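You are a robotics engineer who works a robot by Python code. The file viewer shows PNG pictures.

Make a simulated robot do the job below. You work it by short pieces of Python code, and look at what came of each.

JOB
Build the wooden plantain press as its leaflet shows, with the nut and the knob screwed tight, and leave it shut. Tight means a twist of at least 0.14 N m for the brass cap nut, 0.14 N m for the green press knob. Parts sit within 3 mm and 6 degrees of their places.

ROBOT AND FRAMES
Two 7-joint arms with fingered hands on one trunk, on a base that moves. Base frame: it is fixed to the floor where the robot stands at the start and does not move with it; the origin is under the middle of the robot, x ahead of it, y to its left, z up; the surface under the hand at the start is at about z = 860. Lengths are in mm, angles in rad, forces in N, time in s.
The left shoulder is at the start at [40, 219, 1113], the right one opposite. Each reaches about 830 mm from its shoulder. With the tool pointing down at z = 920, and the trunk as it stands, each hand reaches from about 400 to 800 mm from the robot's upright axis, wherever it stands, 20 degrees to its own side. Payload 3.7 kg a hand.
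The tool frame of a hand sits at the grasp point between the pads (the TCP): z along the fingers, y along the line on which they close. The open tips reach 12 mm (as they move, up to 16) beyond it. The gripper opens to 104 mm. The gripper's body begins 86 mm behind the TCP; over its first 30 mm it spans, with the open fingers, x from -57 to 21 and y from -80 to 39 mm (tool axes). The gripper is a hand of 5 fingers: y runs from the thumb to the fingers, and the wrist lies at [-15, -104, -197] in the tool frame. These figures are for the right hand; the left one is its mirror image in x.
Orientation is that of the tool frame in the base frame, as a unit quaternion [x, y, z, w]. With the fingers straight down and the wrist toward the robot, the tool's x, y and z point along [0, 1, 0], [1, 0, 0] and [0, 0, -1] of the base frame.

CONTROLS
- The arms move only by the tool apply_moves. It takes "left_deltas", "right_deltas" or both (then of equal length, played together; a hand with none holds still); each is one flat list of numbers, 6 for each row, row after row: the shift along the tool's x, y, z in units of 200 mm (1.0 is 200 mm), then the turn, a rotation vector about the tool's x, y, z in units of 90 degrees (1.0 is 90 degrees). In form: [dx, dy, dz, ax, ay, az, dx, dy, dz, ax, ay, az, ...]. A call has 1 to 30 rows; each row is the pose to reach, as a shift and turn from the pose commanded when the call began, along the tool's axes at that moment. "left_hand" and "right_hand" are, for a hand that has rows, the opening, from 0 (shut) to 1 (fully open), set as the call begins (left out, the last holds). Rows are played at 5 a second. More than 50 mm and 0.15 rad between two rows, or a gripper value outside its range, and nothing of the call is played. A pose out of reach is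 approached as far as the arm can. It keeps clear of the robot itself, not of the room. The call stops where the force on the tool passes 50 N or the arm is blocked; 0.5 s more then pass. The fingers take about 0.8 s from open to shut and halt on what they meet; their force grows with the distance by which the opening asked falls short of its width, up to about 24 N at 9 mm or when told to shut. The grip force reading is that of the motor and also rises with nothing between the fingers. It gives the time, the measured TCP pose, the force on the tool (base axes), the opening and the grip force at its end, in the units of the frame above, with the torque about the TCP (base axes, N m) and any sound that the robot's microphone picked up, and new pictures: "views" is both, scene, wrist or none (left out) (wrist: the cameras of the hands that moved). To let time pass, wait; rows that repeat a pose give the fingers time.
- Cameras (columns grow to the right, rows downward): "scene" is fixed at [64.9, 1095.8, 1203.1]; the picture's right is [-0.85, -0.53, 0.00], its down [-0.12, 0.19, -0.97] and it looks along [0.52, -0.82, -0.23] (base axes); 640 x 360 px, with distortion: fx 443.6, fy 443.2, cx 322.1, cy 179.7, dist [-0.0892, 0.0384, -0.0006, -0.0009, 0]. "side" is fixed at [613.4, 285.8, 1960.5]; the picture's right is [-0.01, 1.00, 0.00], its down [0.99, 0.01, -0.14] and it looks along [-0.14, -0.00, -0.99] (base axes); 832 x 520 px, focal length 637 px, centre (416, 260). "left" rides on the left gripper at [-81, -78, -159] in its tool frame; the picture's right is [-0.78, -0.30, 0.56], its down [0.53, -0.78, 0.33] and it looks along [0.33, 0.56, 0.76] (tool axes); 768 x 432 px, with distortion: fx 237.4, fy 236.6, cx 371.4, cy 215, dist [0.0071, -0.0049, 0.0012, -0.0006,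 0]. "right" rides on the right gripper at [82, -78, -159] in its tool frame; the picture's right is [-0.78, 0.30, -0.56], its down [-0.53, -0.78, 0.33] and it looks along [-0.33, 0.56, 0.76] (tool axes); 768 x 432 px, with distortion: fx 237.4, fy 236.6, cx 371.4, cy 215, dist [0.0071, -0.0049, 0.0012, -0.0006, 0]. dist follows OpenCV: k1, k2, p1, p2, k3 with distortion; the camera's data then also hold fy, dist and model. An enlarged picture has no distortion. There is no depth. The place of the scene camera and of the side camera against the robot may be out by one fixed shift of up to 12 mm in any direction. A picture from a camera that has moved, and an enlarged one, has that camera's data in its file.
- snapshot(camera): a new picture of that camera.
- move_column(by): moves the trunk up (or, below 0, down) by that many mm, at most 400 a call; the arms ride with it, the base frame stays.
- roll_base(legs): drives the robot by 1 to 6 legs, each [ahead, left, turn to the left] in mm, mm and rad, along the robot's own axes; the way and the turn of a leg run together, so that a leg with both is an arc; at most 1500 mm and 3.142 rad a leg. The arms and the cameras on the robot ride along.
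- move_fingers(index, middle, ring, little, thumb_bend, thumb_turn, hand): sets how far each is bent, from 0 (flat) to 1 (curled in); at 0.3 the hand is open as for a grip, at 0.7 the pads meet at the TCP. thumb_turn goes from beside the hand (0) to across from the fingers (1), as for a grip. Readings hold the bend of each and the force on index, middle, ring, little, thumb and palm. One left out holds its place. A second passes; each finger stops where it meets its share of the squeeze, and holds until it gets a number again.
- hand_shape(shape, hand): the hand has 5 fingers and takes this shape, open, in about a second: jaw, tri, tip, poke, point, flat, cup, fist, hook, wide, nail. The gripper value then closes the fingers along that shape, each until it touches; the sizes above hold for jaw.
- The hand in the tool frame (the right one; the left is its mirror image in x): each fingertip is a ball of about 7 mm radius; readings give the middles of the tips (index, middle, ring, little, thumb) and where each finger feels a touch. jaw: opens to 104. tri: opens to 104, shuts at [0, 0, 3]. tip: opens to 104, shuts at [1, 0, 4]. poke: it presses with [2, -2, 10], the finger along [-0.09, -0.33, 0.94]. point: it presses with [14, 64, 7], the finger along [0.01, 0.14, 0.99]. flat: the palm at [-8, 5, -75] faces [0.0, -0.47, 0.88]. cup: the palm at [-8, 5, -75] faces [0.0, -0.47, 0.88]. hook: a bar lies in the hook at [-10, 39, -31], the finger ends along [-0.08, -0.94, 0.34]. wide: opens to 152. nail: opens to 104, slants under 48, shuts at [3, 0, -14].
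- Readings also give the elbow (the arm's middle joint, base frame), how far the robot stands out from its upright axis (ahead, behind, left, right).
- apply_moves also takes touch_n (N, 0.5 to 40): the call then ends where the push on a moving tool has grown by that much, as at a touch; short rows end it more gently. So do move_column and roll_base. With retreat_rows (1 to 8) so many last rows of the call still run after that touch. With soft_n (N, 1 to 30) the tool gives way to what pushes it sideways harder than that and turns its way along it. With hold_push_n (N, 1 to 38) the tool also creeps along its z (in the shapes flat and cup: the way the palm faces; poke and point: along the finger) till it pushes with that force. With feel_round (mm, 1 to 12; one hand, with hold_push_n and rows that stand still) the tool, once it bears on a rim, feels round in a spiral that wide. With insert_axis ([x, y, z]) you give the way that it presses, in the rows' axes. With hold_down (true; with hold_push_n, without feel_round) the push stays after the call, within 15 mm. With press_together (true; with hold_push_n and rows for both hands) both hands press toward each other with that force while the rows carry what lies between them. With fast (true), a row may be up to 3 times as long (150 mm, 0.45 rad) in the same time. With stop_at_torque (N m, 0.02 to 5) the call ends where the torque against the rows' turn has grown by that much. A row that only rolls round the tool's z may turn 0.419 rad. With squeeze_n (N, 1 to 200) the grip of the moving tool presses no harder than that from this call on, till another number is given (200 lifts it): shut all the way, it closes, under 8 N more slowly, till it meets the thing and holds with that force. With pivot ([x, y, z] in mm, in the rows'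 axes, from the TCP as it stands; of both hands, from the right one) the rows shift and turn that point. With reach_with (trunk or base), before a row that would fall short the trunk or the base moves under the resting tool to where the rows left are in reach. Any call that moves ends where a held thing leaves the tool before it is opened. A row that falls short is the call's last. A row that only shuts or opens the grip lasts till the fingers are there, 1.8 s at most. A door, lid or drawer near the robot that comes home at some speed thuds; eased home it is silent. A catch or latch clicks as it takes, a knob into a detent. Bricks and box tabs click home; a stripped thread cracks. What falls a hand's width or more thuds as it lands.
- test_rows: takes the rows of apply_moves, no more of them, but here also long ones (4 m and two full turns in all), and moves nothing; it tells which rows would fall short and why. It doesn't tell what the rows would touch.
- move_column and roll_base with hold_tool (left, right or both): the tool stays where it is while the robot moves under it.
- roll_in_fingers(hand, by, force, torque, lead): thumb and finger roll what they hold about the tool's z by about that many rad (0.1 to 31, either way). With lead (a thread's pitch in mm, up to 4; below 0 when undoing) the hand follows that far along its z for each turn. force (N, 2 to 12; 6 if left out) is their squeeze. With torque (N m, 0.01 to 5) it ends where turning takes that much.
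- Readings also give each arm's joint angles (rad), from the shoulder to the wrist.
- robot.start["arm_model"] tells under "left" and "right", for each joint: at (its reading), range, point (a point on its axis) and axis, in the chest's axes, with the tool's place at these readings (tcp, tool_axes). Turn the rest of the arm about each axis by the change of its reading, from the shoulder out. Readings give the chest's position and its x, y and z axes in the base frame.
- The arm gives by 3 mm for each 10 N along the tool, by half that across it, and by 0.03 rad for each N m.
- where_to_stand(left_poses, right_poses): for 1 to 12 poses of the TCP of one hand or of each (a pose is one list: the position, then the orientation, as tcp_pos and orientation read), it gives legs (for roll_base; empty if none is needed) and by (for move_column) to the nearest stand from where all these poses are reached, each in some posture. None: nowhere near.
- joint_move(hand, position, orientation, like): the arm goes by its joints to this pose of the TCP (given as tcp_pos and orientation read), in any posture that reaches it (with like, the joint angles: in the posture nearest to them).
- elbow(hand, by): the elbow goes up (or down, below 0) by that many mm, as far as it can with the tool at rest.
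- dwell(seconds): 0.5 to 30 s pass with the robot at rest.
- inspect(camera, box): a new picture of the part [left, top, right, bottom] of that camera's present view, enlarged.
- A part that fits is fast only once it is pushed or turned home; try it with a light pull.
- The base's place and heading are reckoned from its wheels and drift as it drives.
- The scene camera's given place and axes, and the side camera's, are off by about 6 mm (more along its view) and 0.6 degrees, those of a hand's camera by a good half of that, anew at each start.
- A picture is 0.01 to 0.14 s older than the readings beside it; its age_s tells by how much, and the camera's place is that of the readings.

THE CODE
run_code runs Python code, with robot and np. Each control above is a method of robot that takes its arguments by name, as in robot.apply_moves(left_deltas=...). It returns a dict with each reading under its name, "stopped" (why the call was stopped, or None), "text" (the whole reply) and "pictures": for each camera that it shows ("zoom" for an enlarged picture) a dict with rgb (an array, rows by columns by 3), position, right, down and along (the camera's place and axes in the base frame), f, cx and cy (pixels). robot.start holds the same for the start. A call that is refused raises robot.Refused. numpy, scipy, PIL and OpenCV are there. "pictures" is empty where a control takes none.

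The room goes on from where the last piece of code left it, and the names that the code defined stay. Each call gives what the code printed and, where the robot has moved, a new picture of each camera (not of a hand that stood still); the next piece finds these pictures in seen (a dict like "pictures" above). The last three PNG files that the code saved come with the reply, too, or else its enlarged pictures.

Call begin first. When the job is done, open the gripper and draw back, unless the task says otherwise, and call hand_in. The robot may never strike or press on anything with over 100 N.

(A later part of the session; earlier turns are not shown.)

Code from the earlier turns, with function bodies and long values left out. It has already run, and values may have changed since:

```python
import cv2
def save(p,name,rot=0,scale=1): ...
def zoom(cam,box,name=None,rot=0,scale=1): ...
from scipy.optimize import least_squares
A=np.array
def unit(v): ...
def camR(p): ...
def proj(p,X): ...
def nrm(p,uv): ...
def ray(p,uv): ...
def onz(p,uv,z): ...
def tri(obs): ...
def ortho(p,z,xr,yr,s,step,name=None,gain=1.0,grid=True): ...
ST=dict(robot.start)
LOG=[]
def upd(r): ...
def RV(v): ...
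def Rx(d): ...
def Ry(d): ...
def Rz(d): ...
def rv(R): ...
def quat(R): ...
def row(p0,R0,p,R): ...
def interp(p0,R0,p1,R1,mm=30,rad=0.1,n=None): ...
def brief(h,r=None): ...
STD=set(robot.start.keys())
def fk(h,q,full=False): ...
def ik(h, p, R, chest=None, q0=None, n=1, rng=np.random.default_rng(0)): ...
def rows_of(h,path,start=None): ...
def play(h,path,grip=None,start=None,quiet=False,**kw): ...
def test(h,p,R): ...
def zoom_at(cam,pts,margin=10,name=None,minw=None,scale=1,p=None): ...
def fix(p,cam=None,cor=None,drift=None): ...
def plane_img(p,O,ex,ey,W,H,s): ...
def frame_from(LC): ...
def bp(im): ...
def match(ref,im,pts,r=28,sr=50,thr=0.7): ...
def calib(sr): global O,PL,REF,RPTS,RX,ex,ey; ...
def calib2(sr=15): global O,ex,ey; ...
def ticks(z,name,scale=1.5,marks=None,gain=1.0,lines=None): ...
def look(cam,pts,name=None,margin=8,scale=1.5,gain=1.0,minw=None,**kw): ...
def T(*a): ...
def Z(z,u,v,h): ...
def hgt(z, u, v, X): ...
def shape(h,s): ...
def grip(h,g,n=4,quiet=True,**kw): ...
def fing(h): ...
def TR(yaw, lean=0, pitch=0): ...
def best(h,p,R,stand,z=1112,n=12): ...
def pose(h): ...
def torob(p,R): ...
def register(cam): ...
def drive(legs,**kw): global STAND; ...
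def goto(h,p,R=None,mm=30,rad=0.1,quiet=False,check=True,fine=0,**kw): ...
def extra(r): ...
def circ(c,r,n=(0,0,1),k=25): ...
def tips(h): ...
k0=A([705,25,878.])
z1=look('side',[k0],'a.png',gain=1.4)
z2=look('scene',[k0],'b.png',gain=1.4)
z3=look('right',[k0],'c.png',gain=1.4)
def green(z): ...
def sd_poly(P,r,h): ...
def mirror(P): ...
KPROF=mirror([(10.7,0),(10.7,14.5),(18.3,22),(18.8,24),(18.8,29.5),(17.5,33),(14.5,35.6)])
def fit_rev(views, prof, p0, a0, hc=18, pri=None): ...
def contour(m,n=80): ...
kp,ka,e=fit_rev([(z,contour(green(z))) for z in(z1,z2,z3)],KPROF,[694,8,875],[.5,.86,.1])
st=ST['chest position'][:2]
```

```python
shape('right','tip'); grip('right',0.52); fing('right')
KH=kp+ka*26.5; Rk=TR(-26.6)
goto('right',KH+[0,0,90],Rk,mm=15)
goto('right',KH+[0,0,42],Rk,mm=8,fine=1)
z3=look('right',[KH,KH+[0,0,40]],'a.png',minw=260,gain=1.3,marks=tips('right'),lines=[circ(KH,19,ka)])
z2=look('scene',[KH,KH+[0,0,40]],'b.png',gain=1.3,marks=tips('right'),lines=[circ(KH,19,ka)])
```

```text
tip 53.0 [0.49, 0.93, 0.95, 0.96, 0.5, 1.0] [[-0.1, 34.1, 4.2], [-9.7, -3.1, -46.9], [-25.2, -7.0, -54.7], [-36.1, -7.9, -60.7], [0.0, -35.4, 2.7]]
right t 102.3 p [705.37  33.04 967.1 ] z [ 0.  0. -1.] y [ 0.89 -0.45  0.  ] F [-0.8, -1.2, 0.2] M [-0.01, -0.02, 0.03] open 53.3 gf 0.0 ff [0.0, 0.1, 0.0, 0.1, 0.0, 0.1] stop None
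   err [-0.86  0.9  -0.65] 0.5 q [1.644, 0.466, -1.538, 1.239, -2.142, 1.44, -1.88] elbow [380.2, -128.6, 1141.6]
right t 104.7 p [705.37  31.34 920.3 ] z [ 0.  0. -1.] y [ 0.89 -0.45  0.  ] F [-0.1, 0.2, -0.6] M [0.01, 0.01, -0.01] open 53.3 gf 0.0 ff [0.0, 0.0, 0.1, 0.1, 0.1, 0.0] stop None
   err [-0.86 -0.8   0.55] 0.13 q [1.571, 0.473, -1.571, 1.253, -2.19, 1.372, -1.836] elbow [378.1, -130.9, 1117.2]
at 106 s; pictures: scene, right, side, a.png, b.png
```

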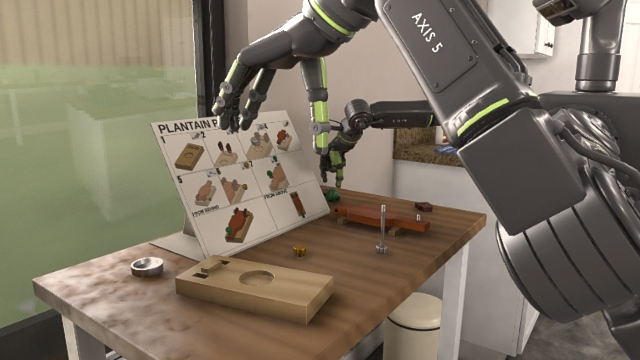

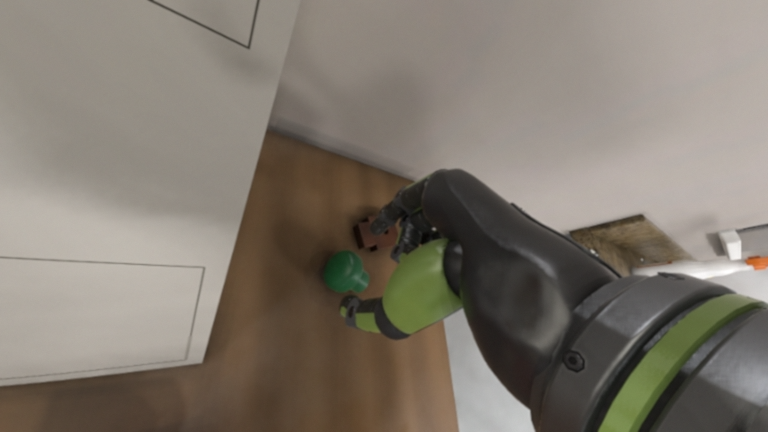

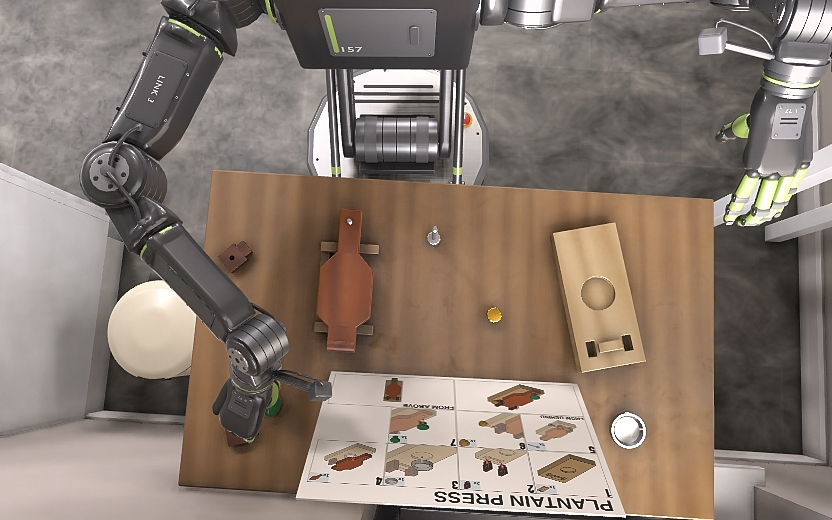

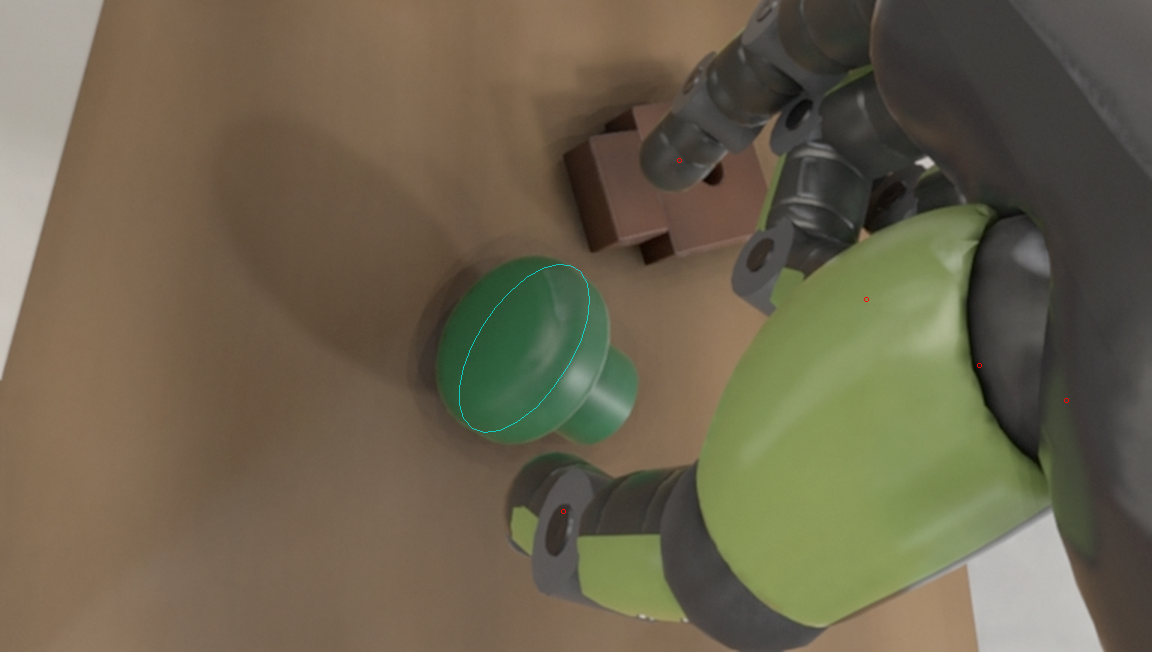

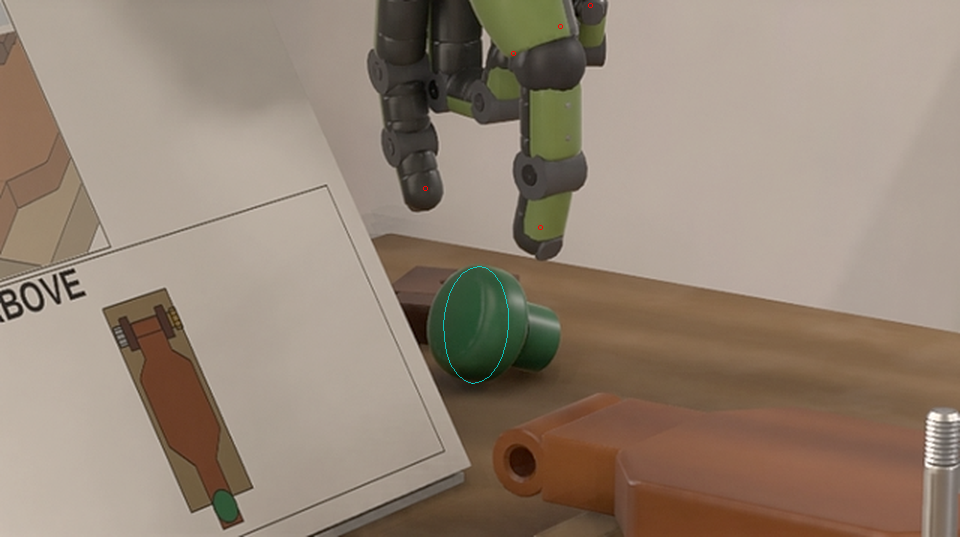

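```python
r=goto('right',KH+[0,0,3.5],Rk,mm=5,touch_n=4)
if not r['stopped']:
    grip('right',0,n=6,squeeze_n=10,quiet=False); fing('right')
    p,R=pose('right'); goto('right',p+[0,0,30],R,mm=6)
z3=look('right',[KH+[0,0,30]],'a.png',minw=260,gain=1.3,marks=tips('right'))
z2=look('scene',[KH,KH+[0,0,40]],'b.png',gain=1.3,marks=tips('right'))
```

```text
right t 110.1 p [706.17  32.05 880.1 ] z [ 0.  0. -1.] y [ 0.89 -0.45  0.  ] F [0.2, -0.5, 0.6] M [0.04, 0.03, -0.03] open 53.3 gf 0.1 ff [0.0, 0.0, 0.1, 0.1, 0.0, 0.1] stop None
   err [-0.06 -0.1  -1.15] 0.13 q [1.51, 0.463, -1.597, 1.234, -2.232, 1.312, -1.799] elbow [380.0, -130.0, 1097.1]
right t 113.0 p [706.07  32.05 880.3 ] z [ 0.  0. -1.] y [ 0.89 -0.45  0.  ] F [0.1, 0.7, 0.4] M [-0.03, 0.02, 0.03] open 29.9 gf 10.1 ff [7.9, 0.0, 0.1, 0.0, 8.0, 0.0] stop None
   >> left_mean force: [0.07, -0.01, -0.19] | right_mean force: [-0.02, 0.11, 0.0] | right_touch: [[-2.2, 17.6, 4.3], -, -, -, [-0.7, -18.3, 1.6]]
tip 29.9 [0.58, 1.0, 1.0, 1.0, 0.58, 1.0] [[0.1, 22.3, 3.6], [-8.6, -2.3, -59.4], [-25.7, -6.7, -64.6], [-36.6, -5.3, -69.4], [0.0, -24.1, 2.8]]
right t 114.5 p [707.07  32.75 912.5 ] z [ 0.  0. -1.] y [ 0.89 -0.45  0.  ] F [-0.7, 0.9, -0.9] M [0.0, -0.02, 0.03] open 30.6 gf 9.9 ff [9.0, 0.1, 0.0, 0.0, 9.1, 0.1] stop None
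   err [1.  0.7 2.2] 0.11 q [1.559, 0.466, -1.578, 1.241, -2.197, 1.354, -1.831] elbow [377.2, -130.7, 1112.7]
at 116 s; pictures: scene, right, side, a.png, b.png
```

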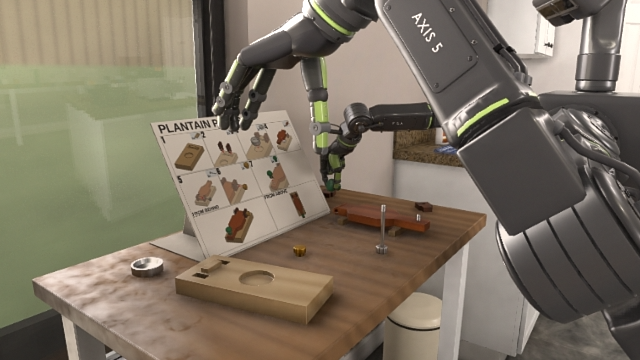

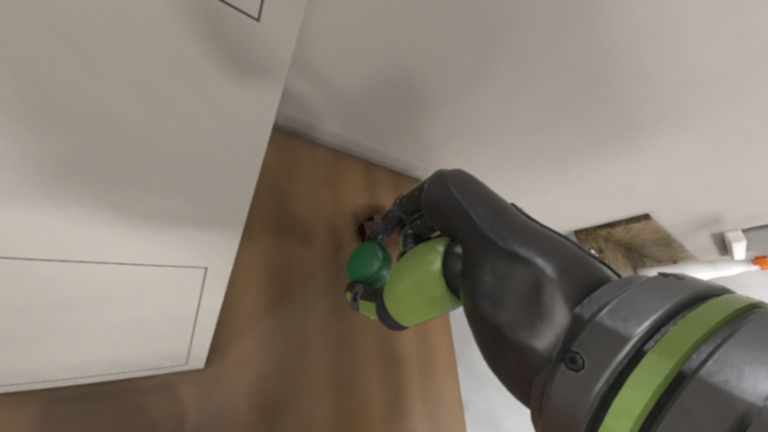

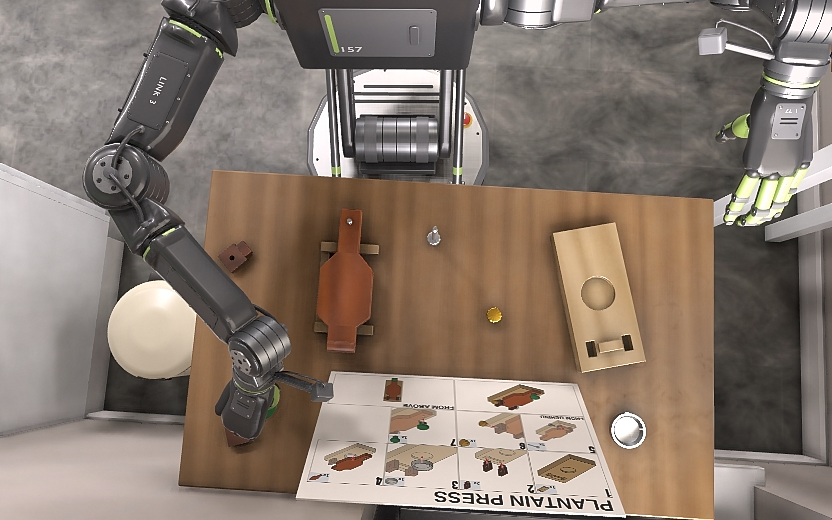

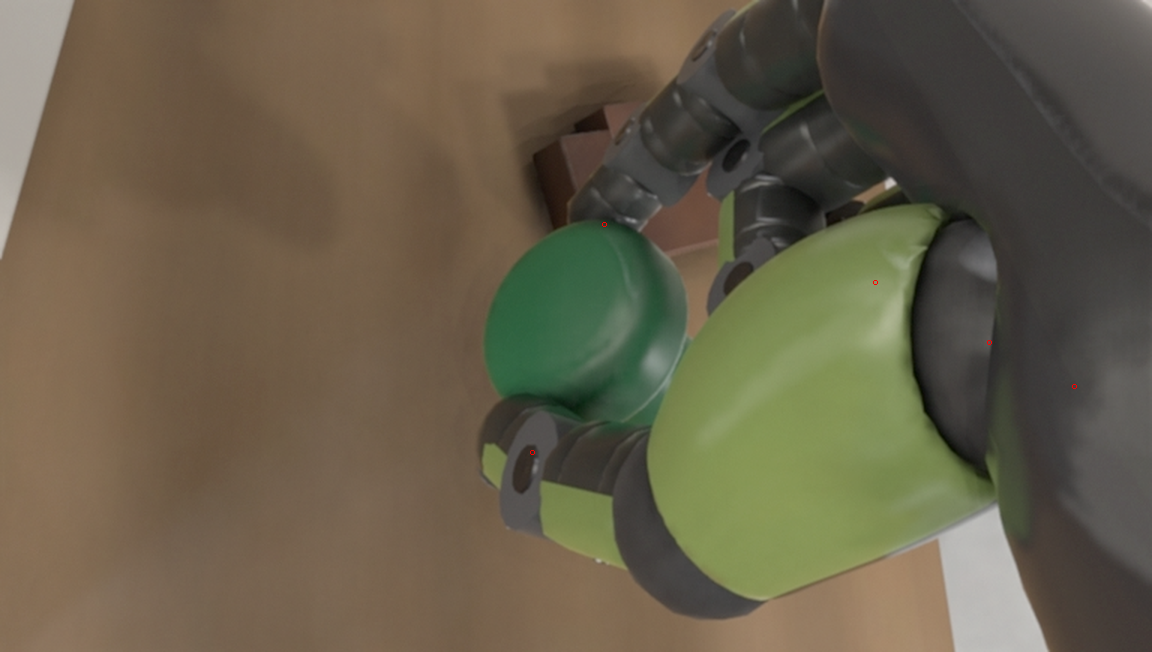

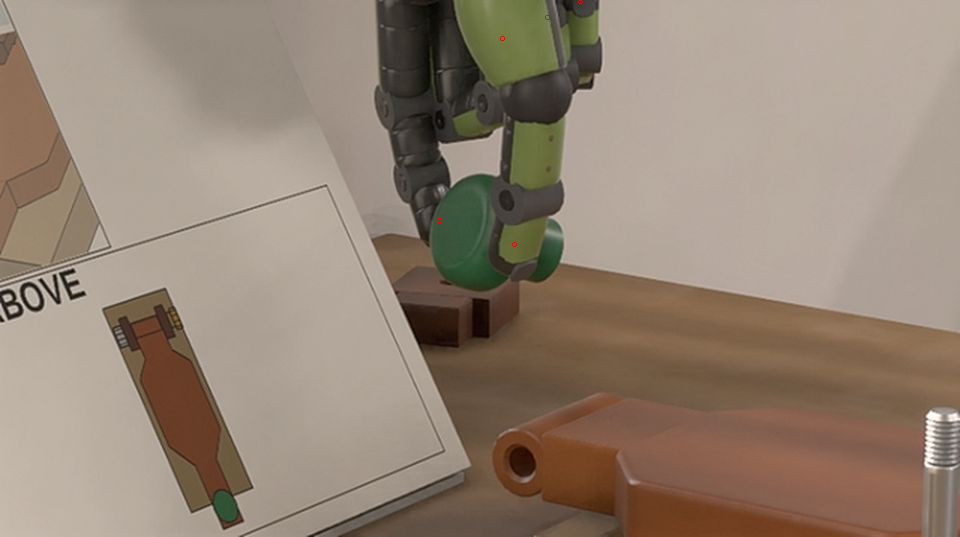

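```python
goto('right',[640,10,940],Rk,mm=20)
Rk2=TR(30)
goto('right',[575,5,920],Rk2,mm=20)
goto('right',[575,5,888],Rk2,mm=8)
r=goto('right',[575,5,877],Rk2,mm=1.5,touch_n=2)
print(pose('right')[0])
```

```text
right t 119.3 p [639.32   9.3  938.4 ] z [-0. -0. -1.] y [ 0.89 -0.45 -0.  ] F [0.6, 0.2, -0.2] M [0.01, -0.03, -0.04] open 30.6 gf 10.1 ff [8.9, 0.1, 0.0, 0.0, 9.1, 0.1] stop None
   err [-0.68 -0.7  -1.6 ] 0.12 q [1.609, 0.672, -1.567, 1.616, -2.178, 1.494, -1.719] elbow [349.0, -186.6, 1131.0]
right t 122.7 p [575.23   3.96 920.2 ] z [-0.  0. -1.] y [ 0.87  0.5  -0.  ] F [0.1, -0.7, 0.6] M [0.02, 0.04, 0.04] open 30.6 gf 9.4 ff [8.8, 0.0, 0.1, 0.1, 8.9, 0.0] stop None
   err [ 0.23 -1.04  0.2 ] 0.31 q [1.531, 1.007, -1.52, 1.819, -1.794, 0.976, -2.789] elbow [271.6, -263.2, 1110.8]
right t 124.4 p [575.62   6.26 889.3 ] z [ 0.   -0.01 -1.  ] y [ 0.86  0.5  -0.  ] F [-0.8, -0.2, 0.5] M [-0.01, 0.02, 0.01] open 30.5 gf 9.8 ff [8.2, 0.0, 0.1, 0.1, 8.2, 0.0] stop None
   err [0.62 1.26 1.3 ] 0.43 q [1.47, 1.0, -1.543, 1.817, -1.861, 0.916, -2.777] elbow [275.1, -260.4, 1099.3]
right t 126.8 p [574.92   6.16 880.3 ] z [ 0.  0. -1.] y [0.86 0.5  0.  ] F [-0.8, 0.1, 0.5] M [0.01, -0.02, 0.0] open 30.5 gf 10.1 ff [8.2, 0.0, 0.0, 0.0, 8.3, 0.0] stop stopped in row 8 (right hand): the force on the tool changed by as much as was asked; the commanded pose now lies on the row's line, as far along as the tool got
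   >> right_touch: [[-1.2, 17.1, 4.1], -, -, -, [-1.2, -17.4, 2.5]] | stopped in row 8 (right hand): the force on the tool changed by as much as was asked; the commanded pose now lies on the row's line, as far along as the tool got
[574.92   6.16 880.3 ]
at 127 s; pictures: scene, right, side
```

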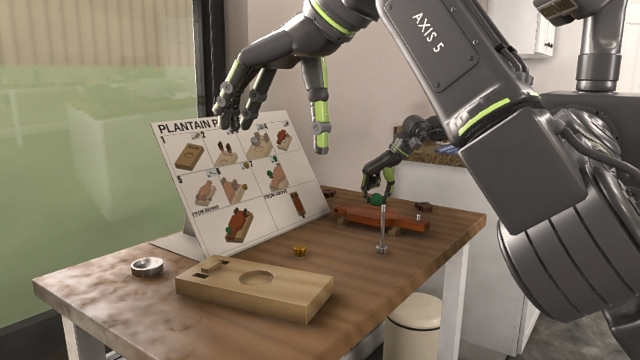

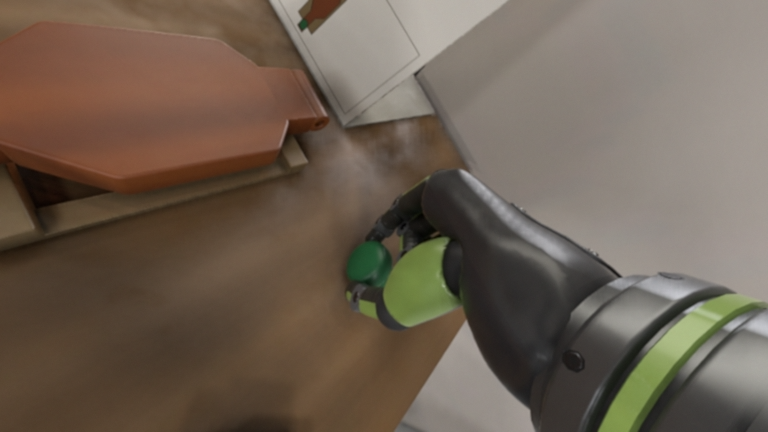

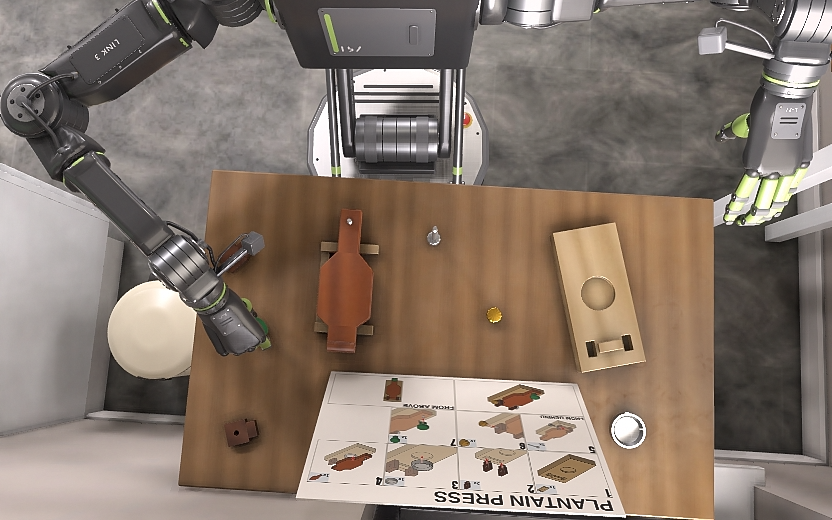

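```python
TIP=A([0,0,3.3])
def at(C,R,off=TIP): return A(C,float)-R@off
def swing(h,C,R1,off=TIP,rad=0.08,**kw):
    p0,R0=pose(h); C0=p0+R0@off; w=rv(R0.T@R1); n=max(2,int(np.ceil(max(np.linalg.norm(w)/rad,np.linalg.norm(A(C)-C0)/20))))
    path=[(at(C0+(A(C)-C0)*i/n,R0@RV(w*i/n),off),R0@RV(w*i/n)) for i in range(1,n+1)]
    t=robot.test_rows(**{h+'_deltas':rows_of(h,path)})['text']
    if not t.startswith('every'): raise Exception(t)
    r=play(h,path,**kw); print('   q',ST[h+'_joint angles'],'elbow',ST[h+'_elbow']); return r
p,R=pose('right'); C=p+R@TIP
grip('right',0.5,n=5)
swing('right',C+[0,0,0.5],TR(30,40),touch_n=5)
z3=look('right',[C],'a.png',minw=260,gain=1.3,marks=tips('right'))
z2=look('scene',[C],'b.png',gain=1.3,marks=tips('right'))
```

```text
right t 133.3 p [573.62   8.06 879.7 ] z [ 0.32 -0.56 -0.77] y [0.87 0.5  0.  ] F [0.4, 0.1, -0.3] M [-0.01, 0.0, -0.01] open 52.1 gf 0.1 ff [0.0, 0.0, 0.0, 0.0, 0.1, 0.1] stop None
   q [1.468, 0.803, -1.717, 2.063, -2.665, 1.386, -2.456] elbow [319.4, -220.3, 1091.9]
at 135 s; pictures: scene, right, side, a.png, b.png
```

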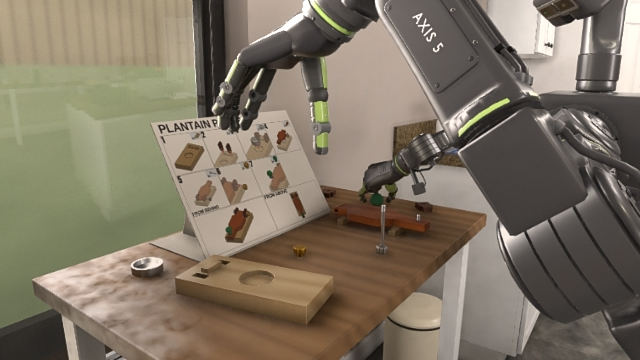

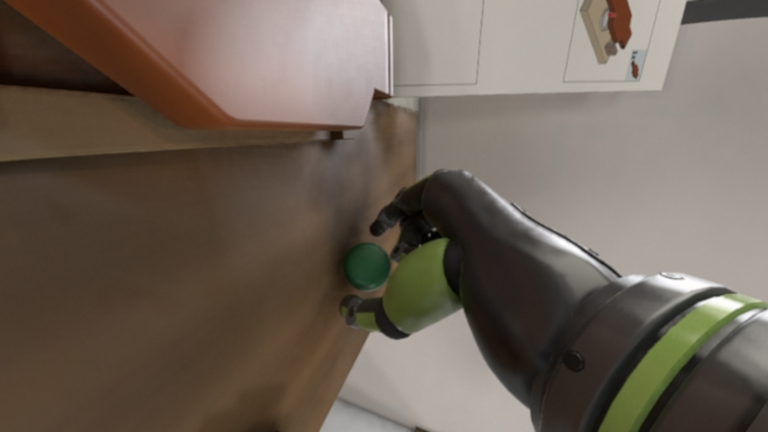

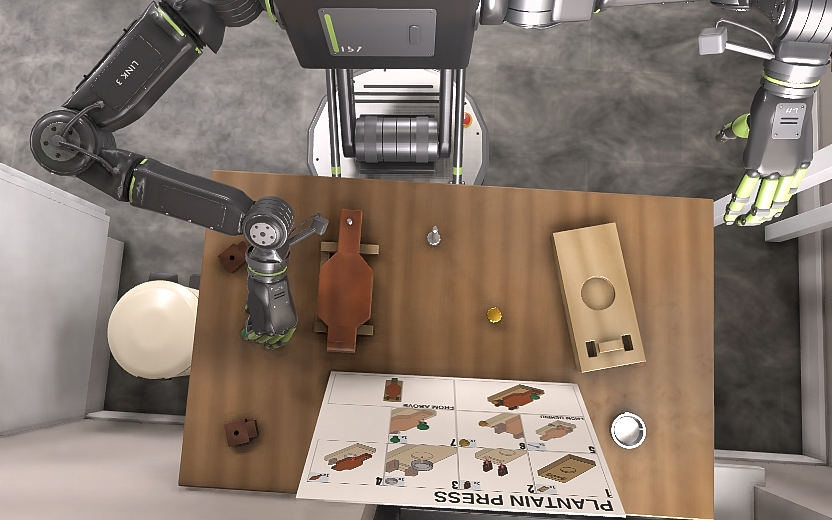

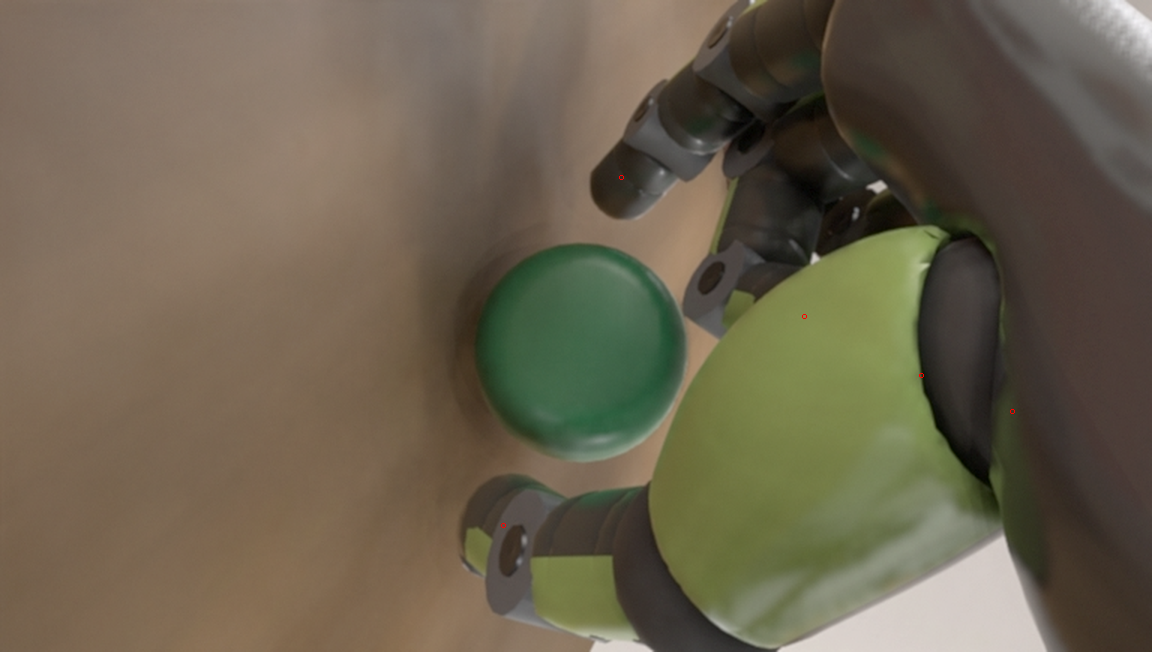

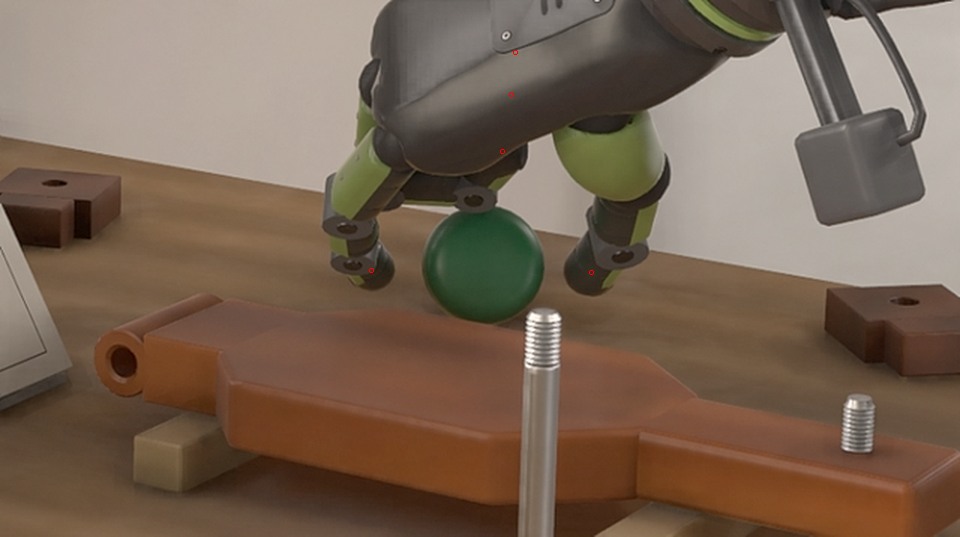

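```python
p,R=pose('right'); goto('right',p+[0,0,1.2],R,quiet=True)
grip('right',0,n=6,squeeze_n=12,quiet=False)
p,R=pose('right'); C=p+R@TIP
goto('right',p+[0,0,35],R,mm=8)
swing('right',[575,20,912],TR(20,-39))
p,R=pose('right'); C=p+R@TIP
z3=look('right',[C],'a.png',minw=260,gain=1.3,marks=tips('right'))
z2=look('scene',[C],'b.png',gain=1.3,marks=tips('right'))
z1=look('side',[C],'c.png',gain=1.3,marks=tips('right'))
```

```text
right t 139.7 p [574.42   8.46 881.  ] z [ 0.32 -0.56 -0.77] y [0.87 0.5  0.  ] F [0.5, -0.5, -0.3] M [-0.01, 0.04, -0.03] open 29.6 gf 12.2 ff [10.2, 0.0, 0.1, 0.1, 10.7, 0.0] stop None
   >> left_mean force: [0.15, -0.07, 0.17] | right_mean force: [0.12, 0.09, -0.1] | right_touch: [[-1.3, 15.5, 4.9], -, -, -, [-0.4, -19.3, 3.7]]
right t 141.4 p [574.42   7.26 916.7 ] z [ 0.32 -0.56 -0.77] y [0.87 0.5  0.  ] F [0.0, -0.2, 0.4] M [0.0, 0.0, 0.01] open 29.6 gf 12.3 ff [10.2, 0.1, 0.0, 0.1, 10.7, 0.0] stop None
   err [ 0.  -1.2  0.7] 0.0 q [1.539, 0.812, -1.672, 2.084, -2.569, 1.422, -2.505] elbow [318.9, -223.0, 1108.2]
right t 145.7 p [575.6   18.46 914.1 ] z [-0.22  0.59 -0.78] y [ 0.94  0.34 -0.  ] F [-0.6, -0.7, -1.4] M [-0.01, 0.01, 0.0] open 29.5 gf 12.2 ff [10.1, 0.0, 0.0, 0.0, 10.6, 0.0] stop None
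   >> right_touch: [[-1.2, 16.1, 5.3], -, -, -, [0.4, -18.7, 3.8]]
   q [1.225, 1.047, -1.276, 1.566, -1.15, 0.838, -3.0] elbow [252.9, -270.7, 1067.4]
at 148 s; pictures: scene, right, side, a.png, b.png, c.png
```

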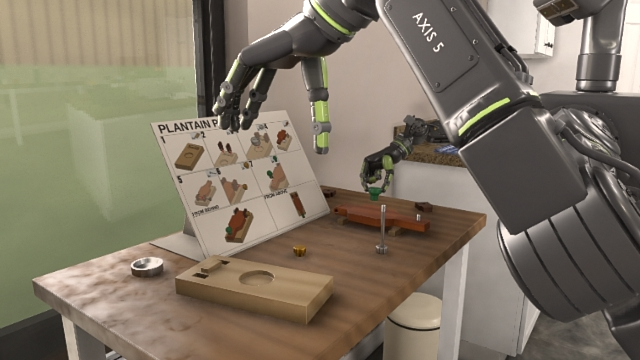

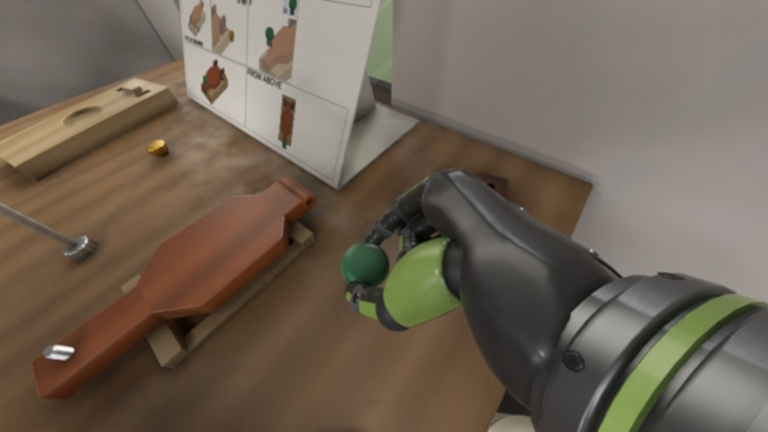

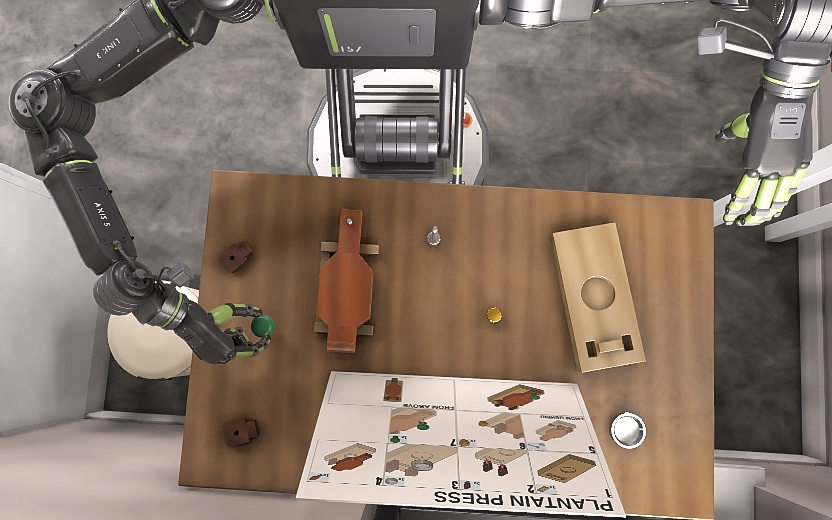

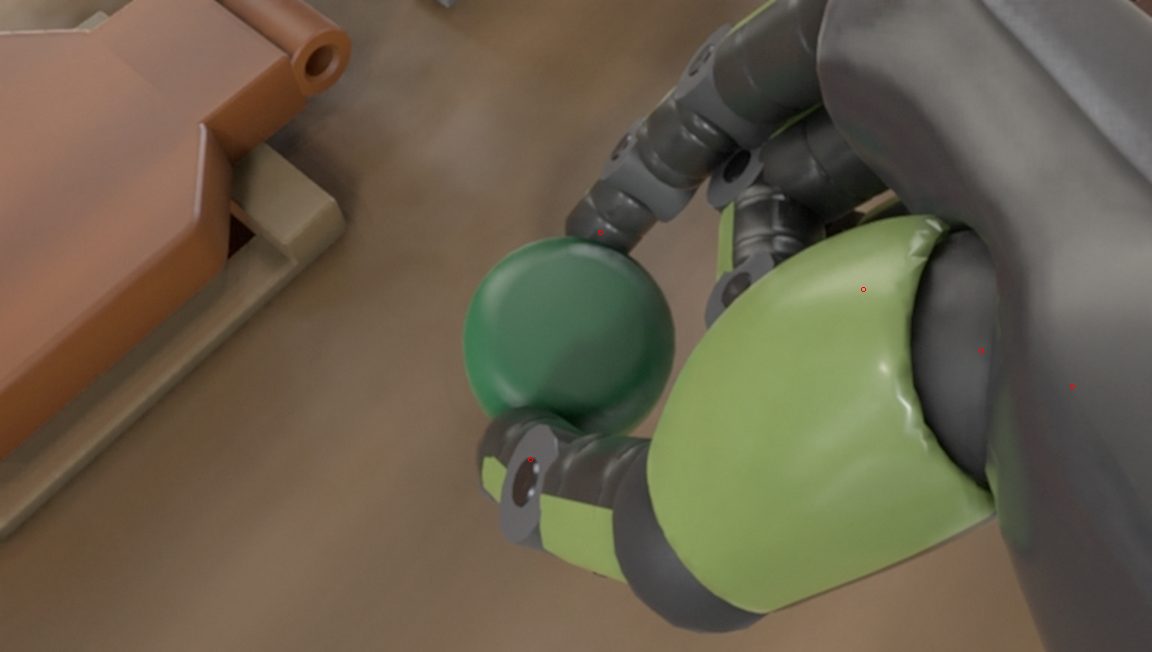

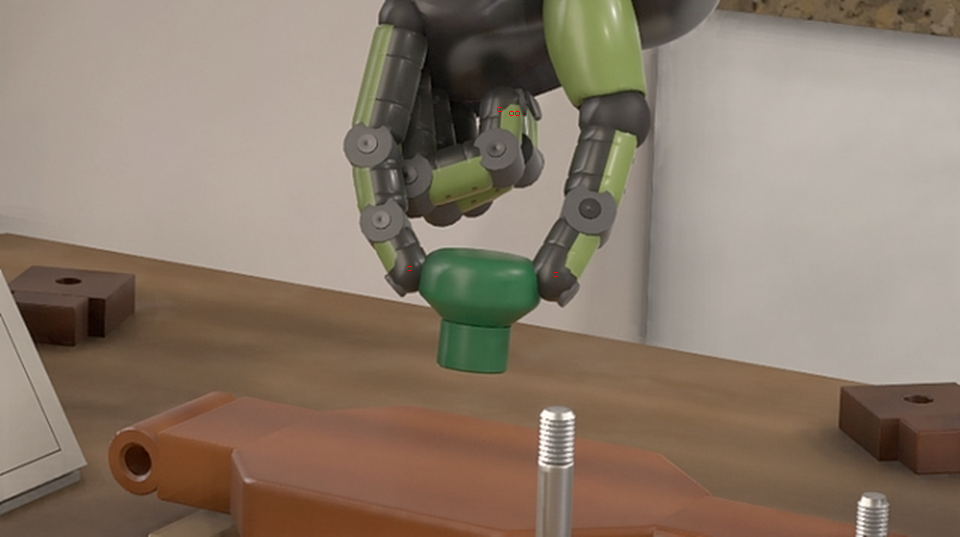

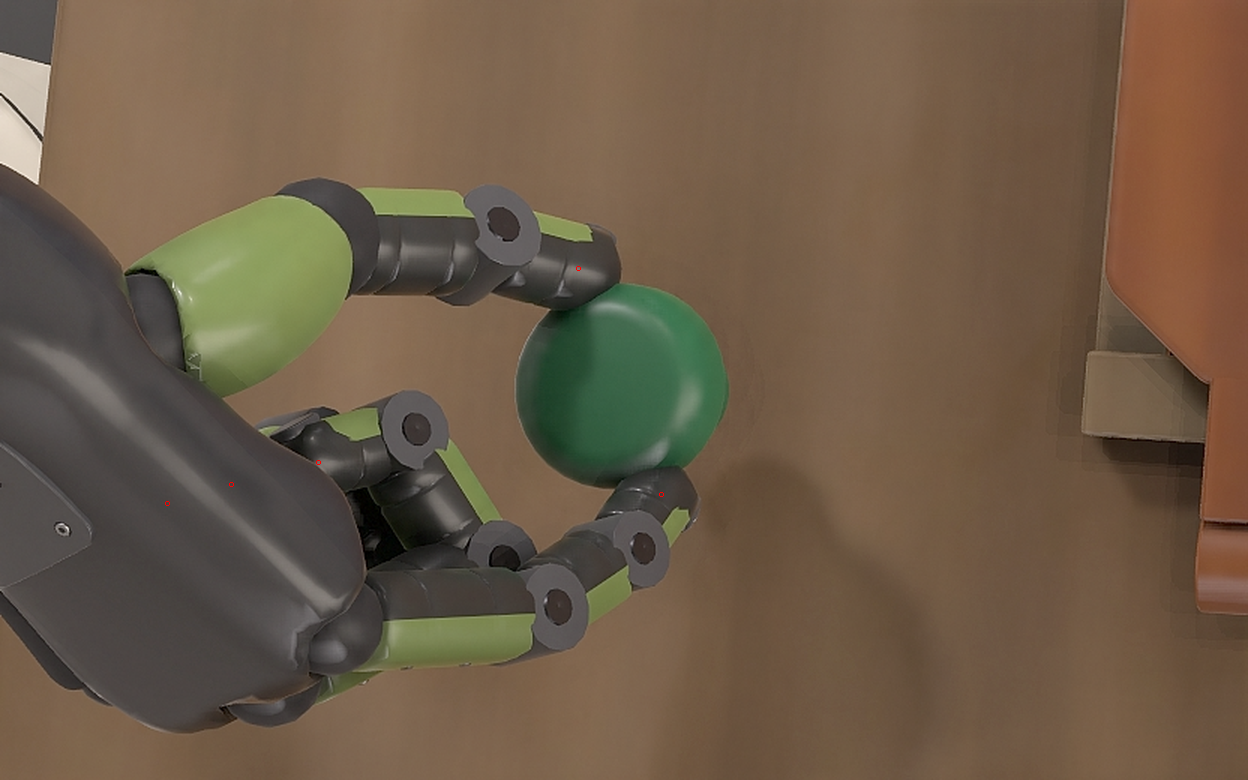

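```python
def green(z,c=None):
    im=cv2.GaussianBlur(z['rgb'],(0,0),1).astype(float); m=((im[...,1]>im[...,0]*1.35)&(im[...,1]>im[...,2]*1.1)).astype(np.uint8)
    n,l,s,cc=cv2.connectedComponentsWithStats(m); return (l==1+np.argmax(s[1:,4])).astype(np.uint8)
kp,ka,e=fit_rev([(z,contour(green(z))) for z in(z1,z2,z3)],KPROF,C-[0,0,28],[0,0,1]); print(kp,ka,e,C)
def revlines(p,a,prof): return [circ(p+a*h,r,a) for r,h in prof if r>0]
ticks(z2,'a.png',gain=1.3,lines=revlines(kp,ka,KPROF)[::2]);
```

```text
[571.34  26.32 882.25] [ 0.08 -0.22  0.97] 0.8881704483583175 [574.88  20.41 911.54]
at 148 s; pictures: a.png
```

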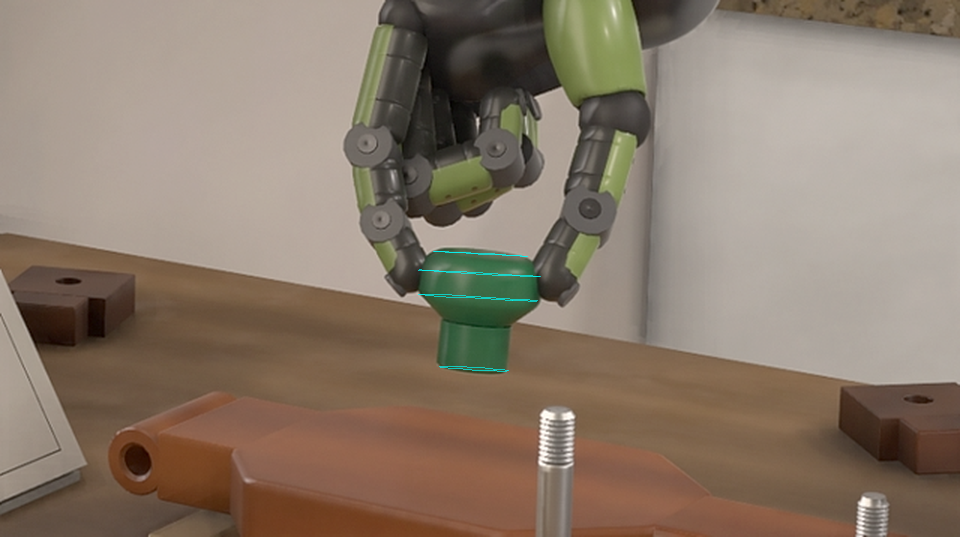

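```python
swing('right',[575,20,897],TR(20,-29.5))
p,R=pose('right'); r=goto('right',p+[0,0,-14],R,mm=1.5,touch_n=2)
p,R=pose('right'); C=p+R@TIP; print(C)
z2=look('scene',[C],'b.png',gain=1.3,lines=[circ([C[0],C[1],860],10.7),circ([C[0],C[1],895.6],14.5)])
z1=look('side',[C],'c.png',gain=1.3,lines=[circ([C[0],C[1],895.6],14.5)])
```

```text
right t 150.7 p [575.9   18.96 899.8 ] z [-0.17  0.46 -0.87] y [0.94 0.34 0.  ] F [0.3, -0.8, 0.0] M [0.02, -0.02, 0.0] open 29.5 gf 11.7 ff [10.2, 0.1, 0.0, 0.0, 10.6, 0.0] stop None
   >> right_touch: [[-0.7, 16.3, 4.9], -, -, -, [0.0, -18.5, 3.7]]
   q [1.312, 1.049, -1.386, 1.648, -1.358, 0.799, -2.876] elbow [257.9, -270.2, 1076.9]
right t 152.9 p [574.9   18.16 892.8 ] z [-0.17  0.46 -0.87] y [0.94 0.34 0.  ] F [-0.3, -0.2, 0.4] M [-0.01, 0.01, -0.03] open 29.5 gf 12.0 ff [10.1, 0.0, 0.1, 0.0, 10.7, 0.0] stop stopped in row 7 (right hand): the force on the tool changed by as much as was asked; the commanded pose now lies on the row's line, as far along as the tool got
   >> right_touch: [[-1.0, 15.7, 5.6], -, -, -, [-0.2, -19.6, 3.9]] | stopped in row 7 (right hand): the force on the tool changed by as much as was asked; the commanded pose now lies on the row's line, as far along as the tool got
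[574.35  19.68 889.92]
at 154 s; pictures: scene, right, side, b.png, c.png
```

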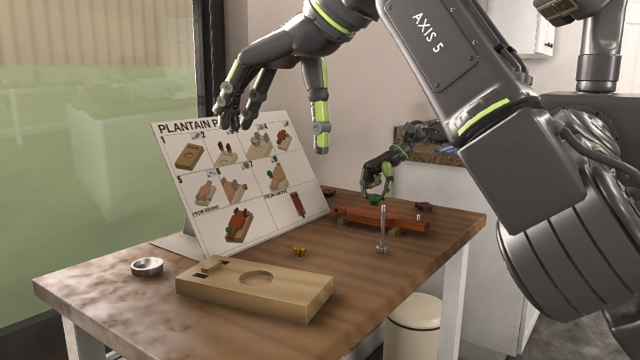

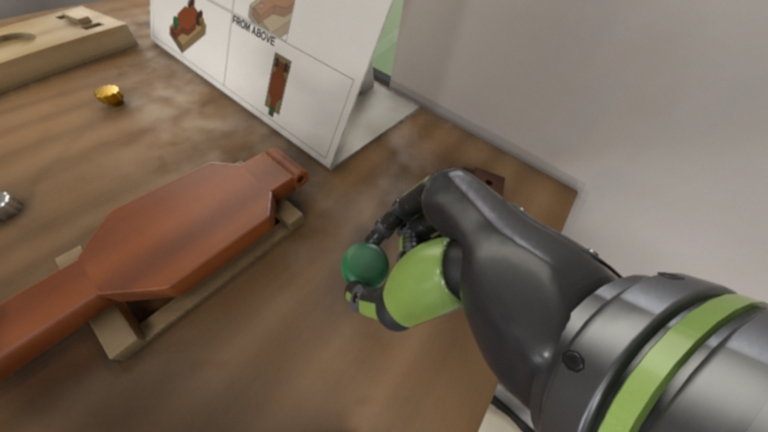

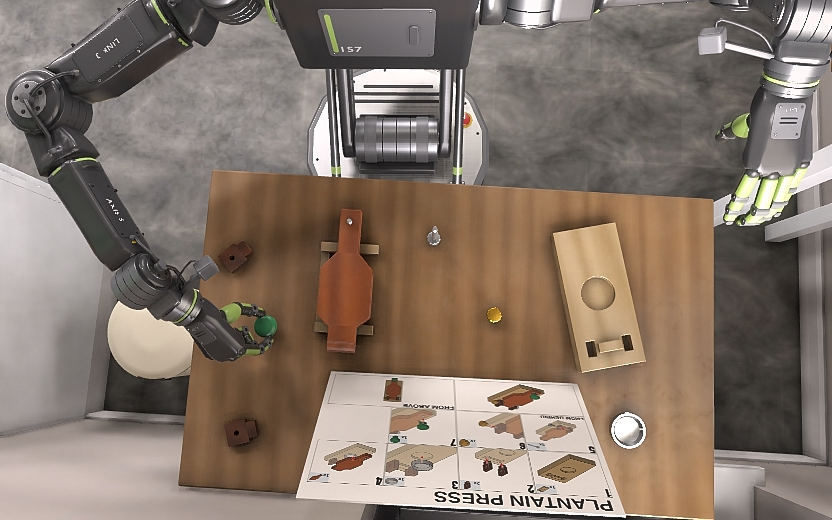

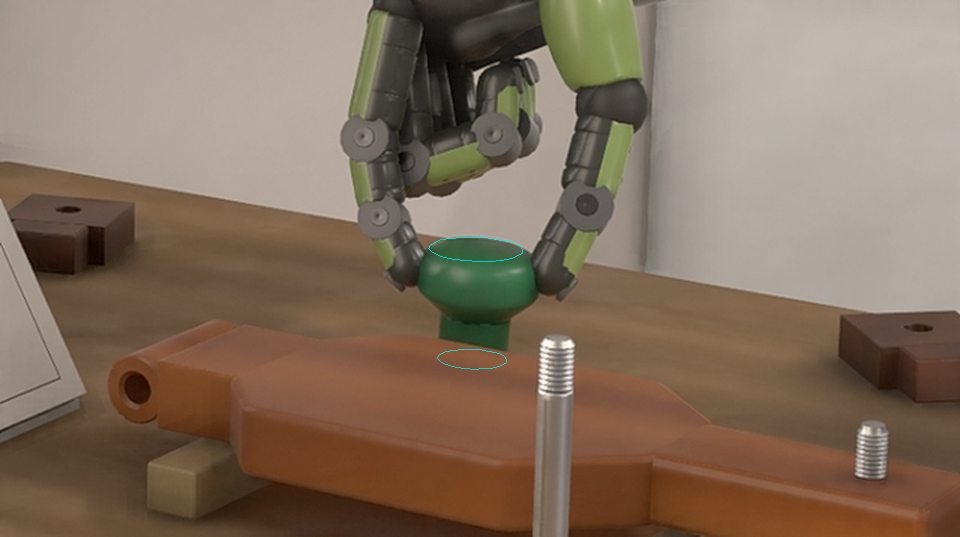

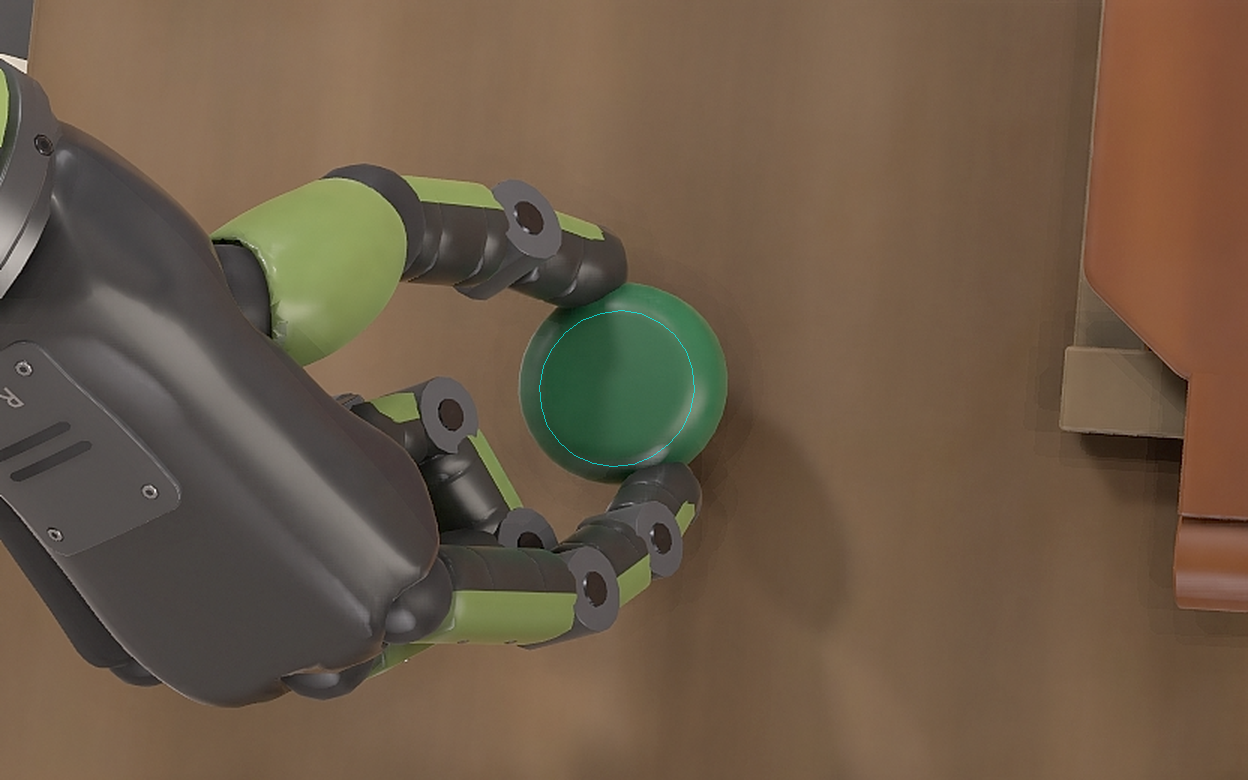

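```python
grip('right',0.52,n=5)
p,R=pose('right'); goto('right',p+[0,0,50],R,mm=8)
CB=A([751.35,-26.9,866.5]); RB=TR(14)
goto('right',[680,-20,960],RB,mm=20)
goto('right',[CB[0],CB[1],900],RB,mm=12,fine=1)
def box(c,R,d):
    s=A([[1,1],[1,-1],[-1,-1],[-1,1],[1,1]]); t=[A(c)+np.c_[s*A(d[:2])/2,np.full(5,k*d[2]/2)]@R.T for k in(1,-1)]
    return t+[[t[0][i],t[1][i]] for i in range(4)]
def cheek(c,w,u):
    w=unit(w); u=unit(u); R=np.stack([w,u,np.cross(w,u)],1)
    return box(c,R,(38,36,13.6))+box(A(c)-u*25.5,R,(26,15,13.6))+[circ(A(c)+k*R[:,2]*6.8,4.5,R[:,2]) for k in(1,-1)]
z3=look('right',[CB,CB+[0,0,30]],'a.png',minw=260,gain=1.5,marks=tips('right'),lines=cheek(CB,RB[:,1],-RB[:,0]))
```

```text
right t 160.1 p [575.7   18.36 944.  ] z [-0.17  0.46 -0.87] y [0.94 0.34 0.  ] F [-0.3, -0.9, -1.1] M [0.0, 0.01, -0.02] open 54.9 gf 0.1 ff [0.1, 0.0, 0.1, 0.0, 0.0, 0.0] stop None
   err [0.7 0.2 1.2] 0.0 q [1.382, 1.056, -1.344, 1.665, -1.347, 0.89, -2.824] elbow [257.8, -274.5, 1087.6]
right t 162.0 p [679.98 -20.71 959.8 ] z [ 0.01 -0.01 -1.  ] y [0.97 0.24 0.  ] F [0.0, -0.4, -0.1] M [0.01, -0.01, 0.02] open 54.9 gf 0.0 ff [0.0, 0.0, 0.0, 0.0, 0.1, 0.1] stop None
   err [-0.02 -0.71 -0.2 ] 0.48 q [1.592, 0.778, -1.473, 1.388, -1.826, 1.08, -2.731] elbow [327.0, -217.2, 1124.3]
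right t 165.3 p [752.7  -26.85 900.3 ] z [ 0. -0. -1.] y [0.97 0.25 0.  ] F [0.9, -0.9, 0.9] M [-0.04, -0.02, 0.02] open 54.9 gf 0.0 ff [0.0, 0.0, 0.0, 0.1, 0.1, 0.0] stop None
   err [1.35 0.05 0.3 ] 0.34 q [1.571, 0.545, -1.662, 0.899, -1.595, 0.853, -3.009] elbow [370.3, -153.6, 1117.0]
at 166 s; pictures: scene, right, side, a.png
```

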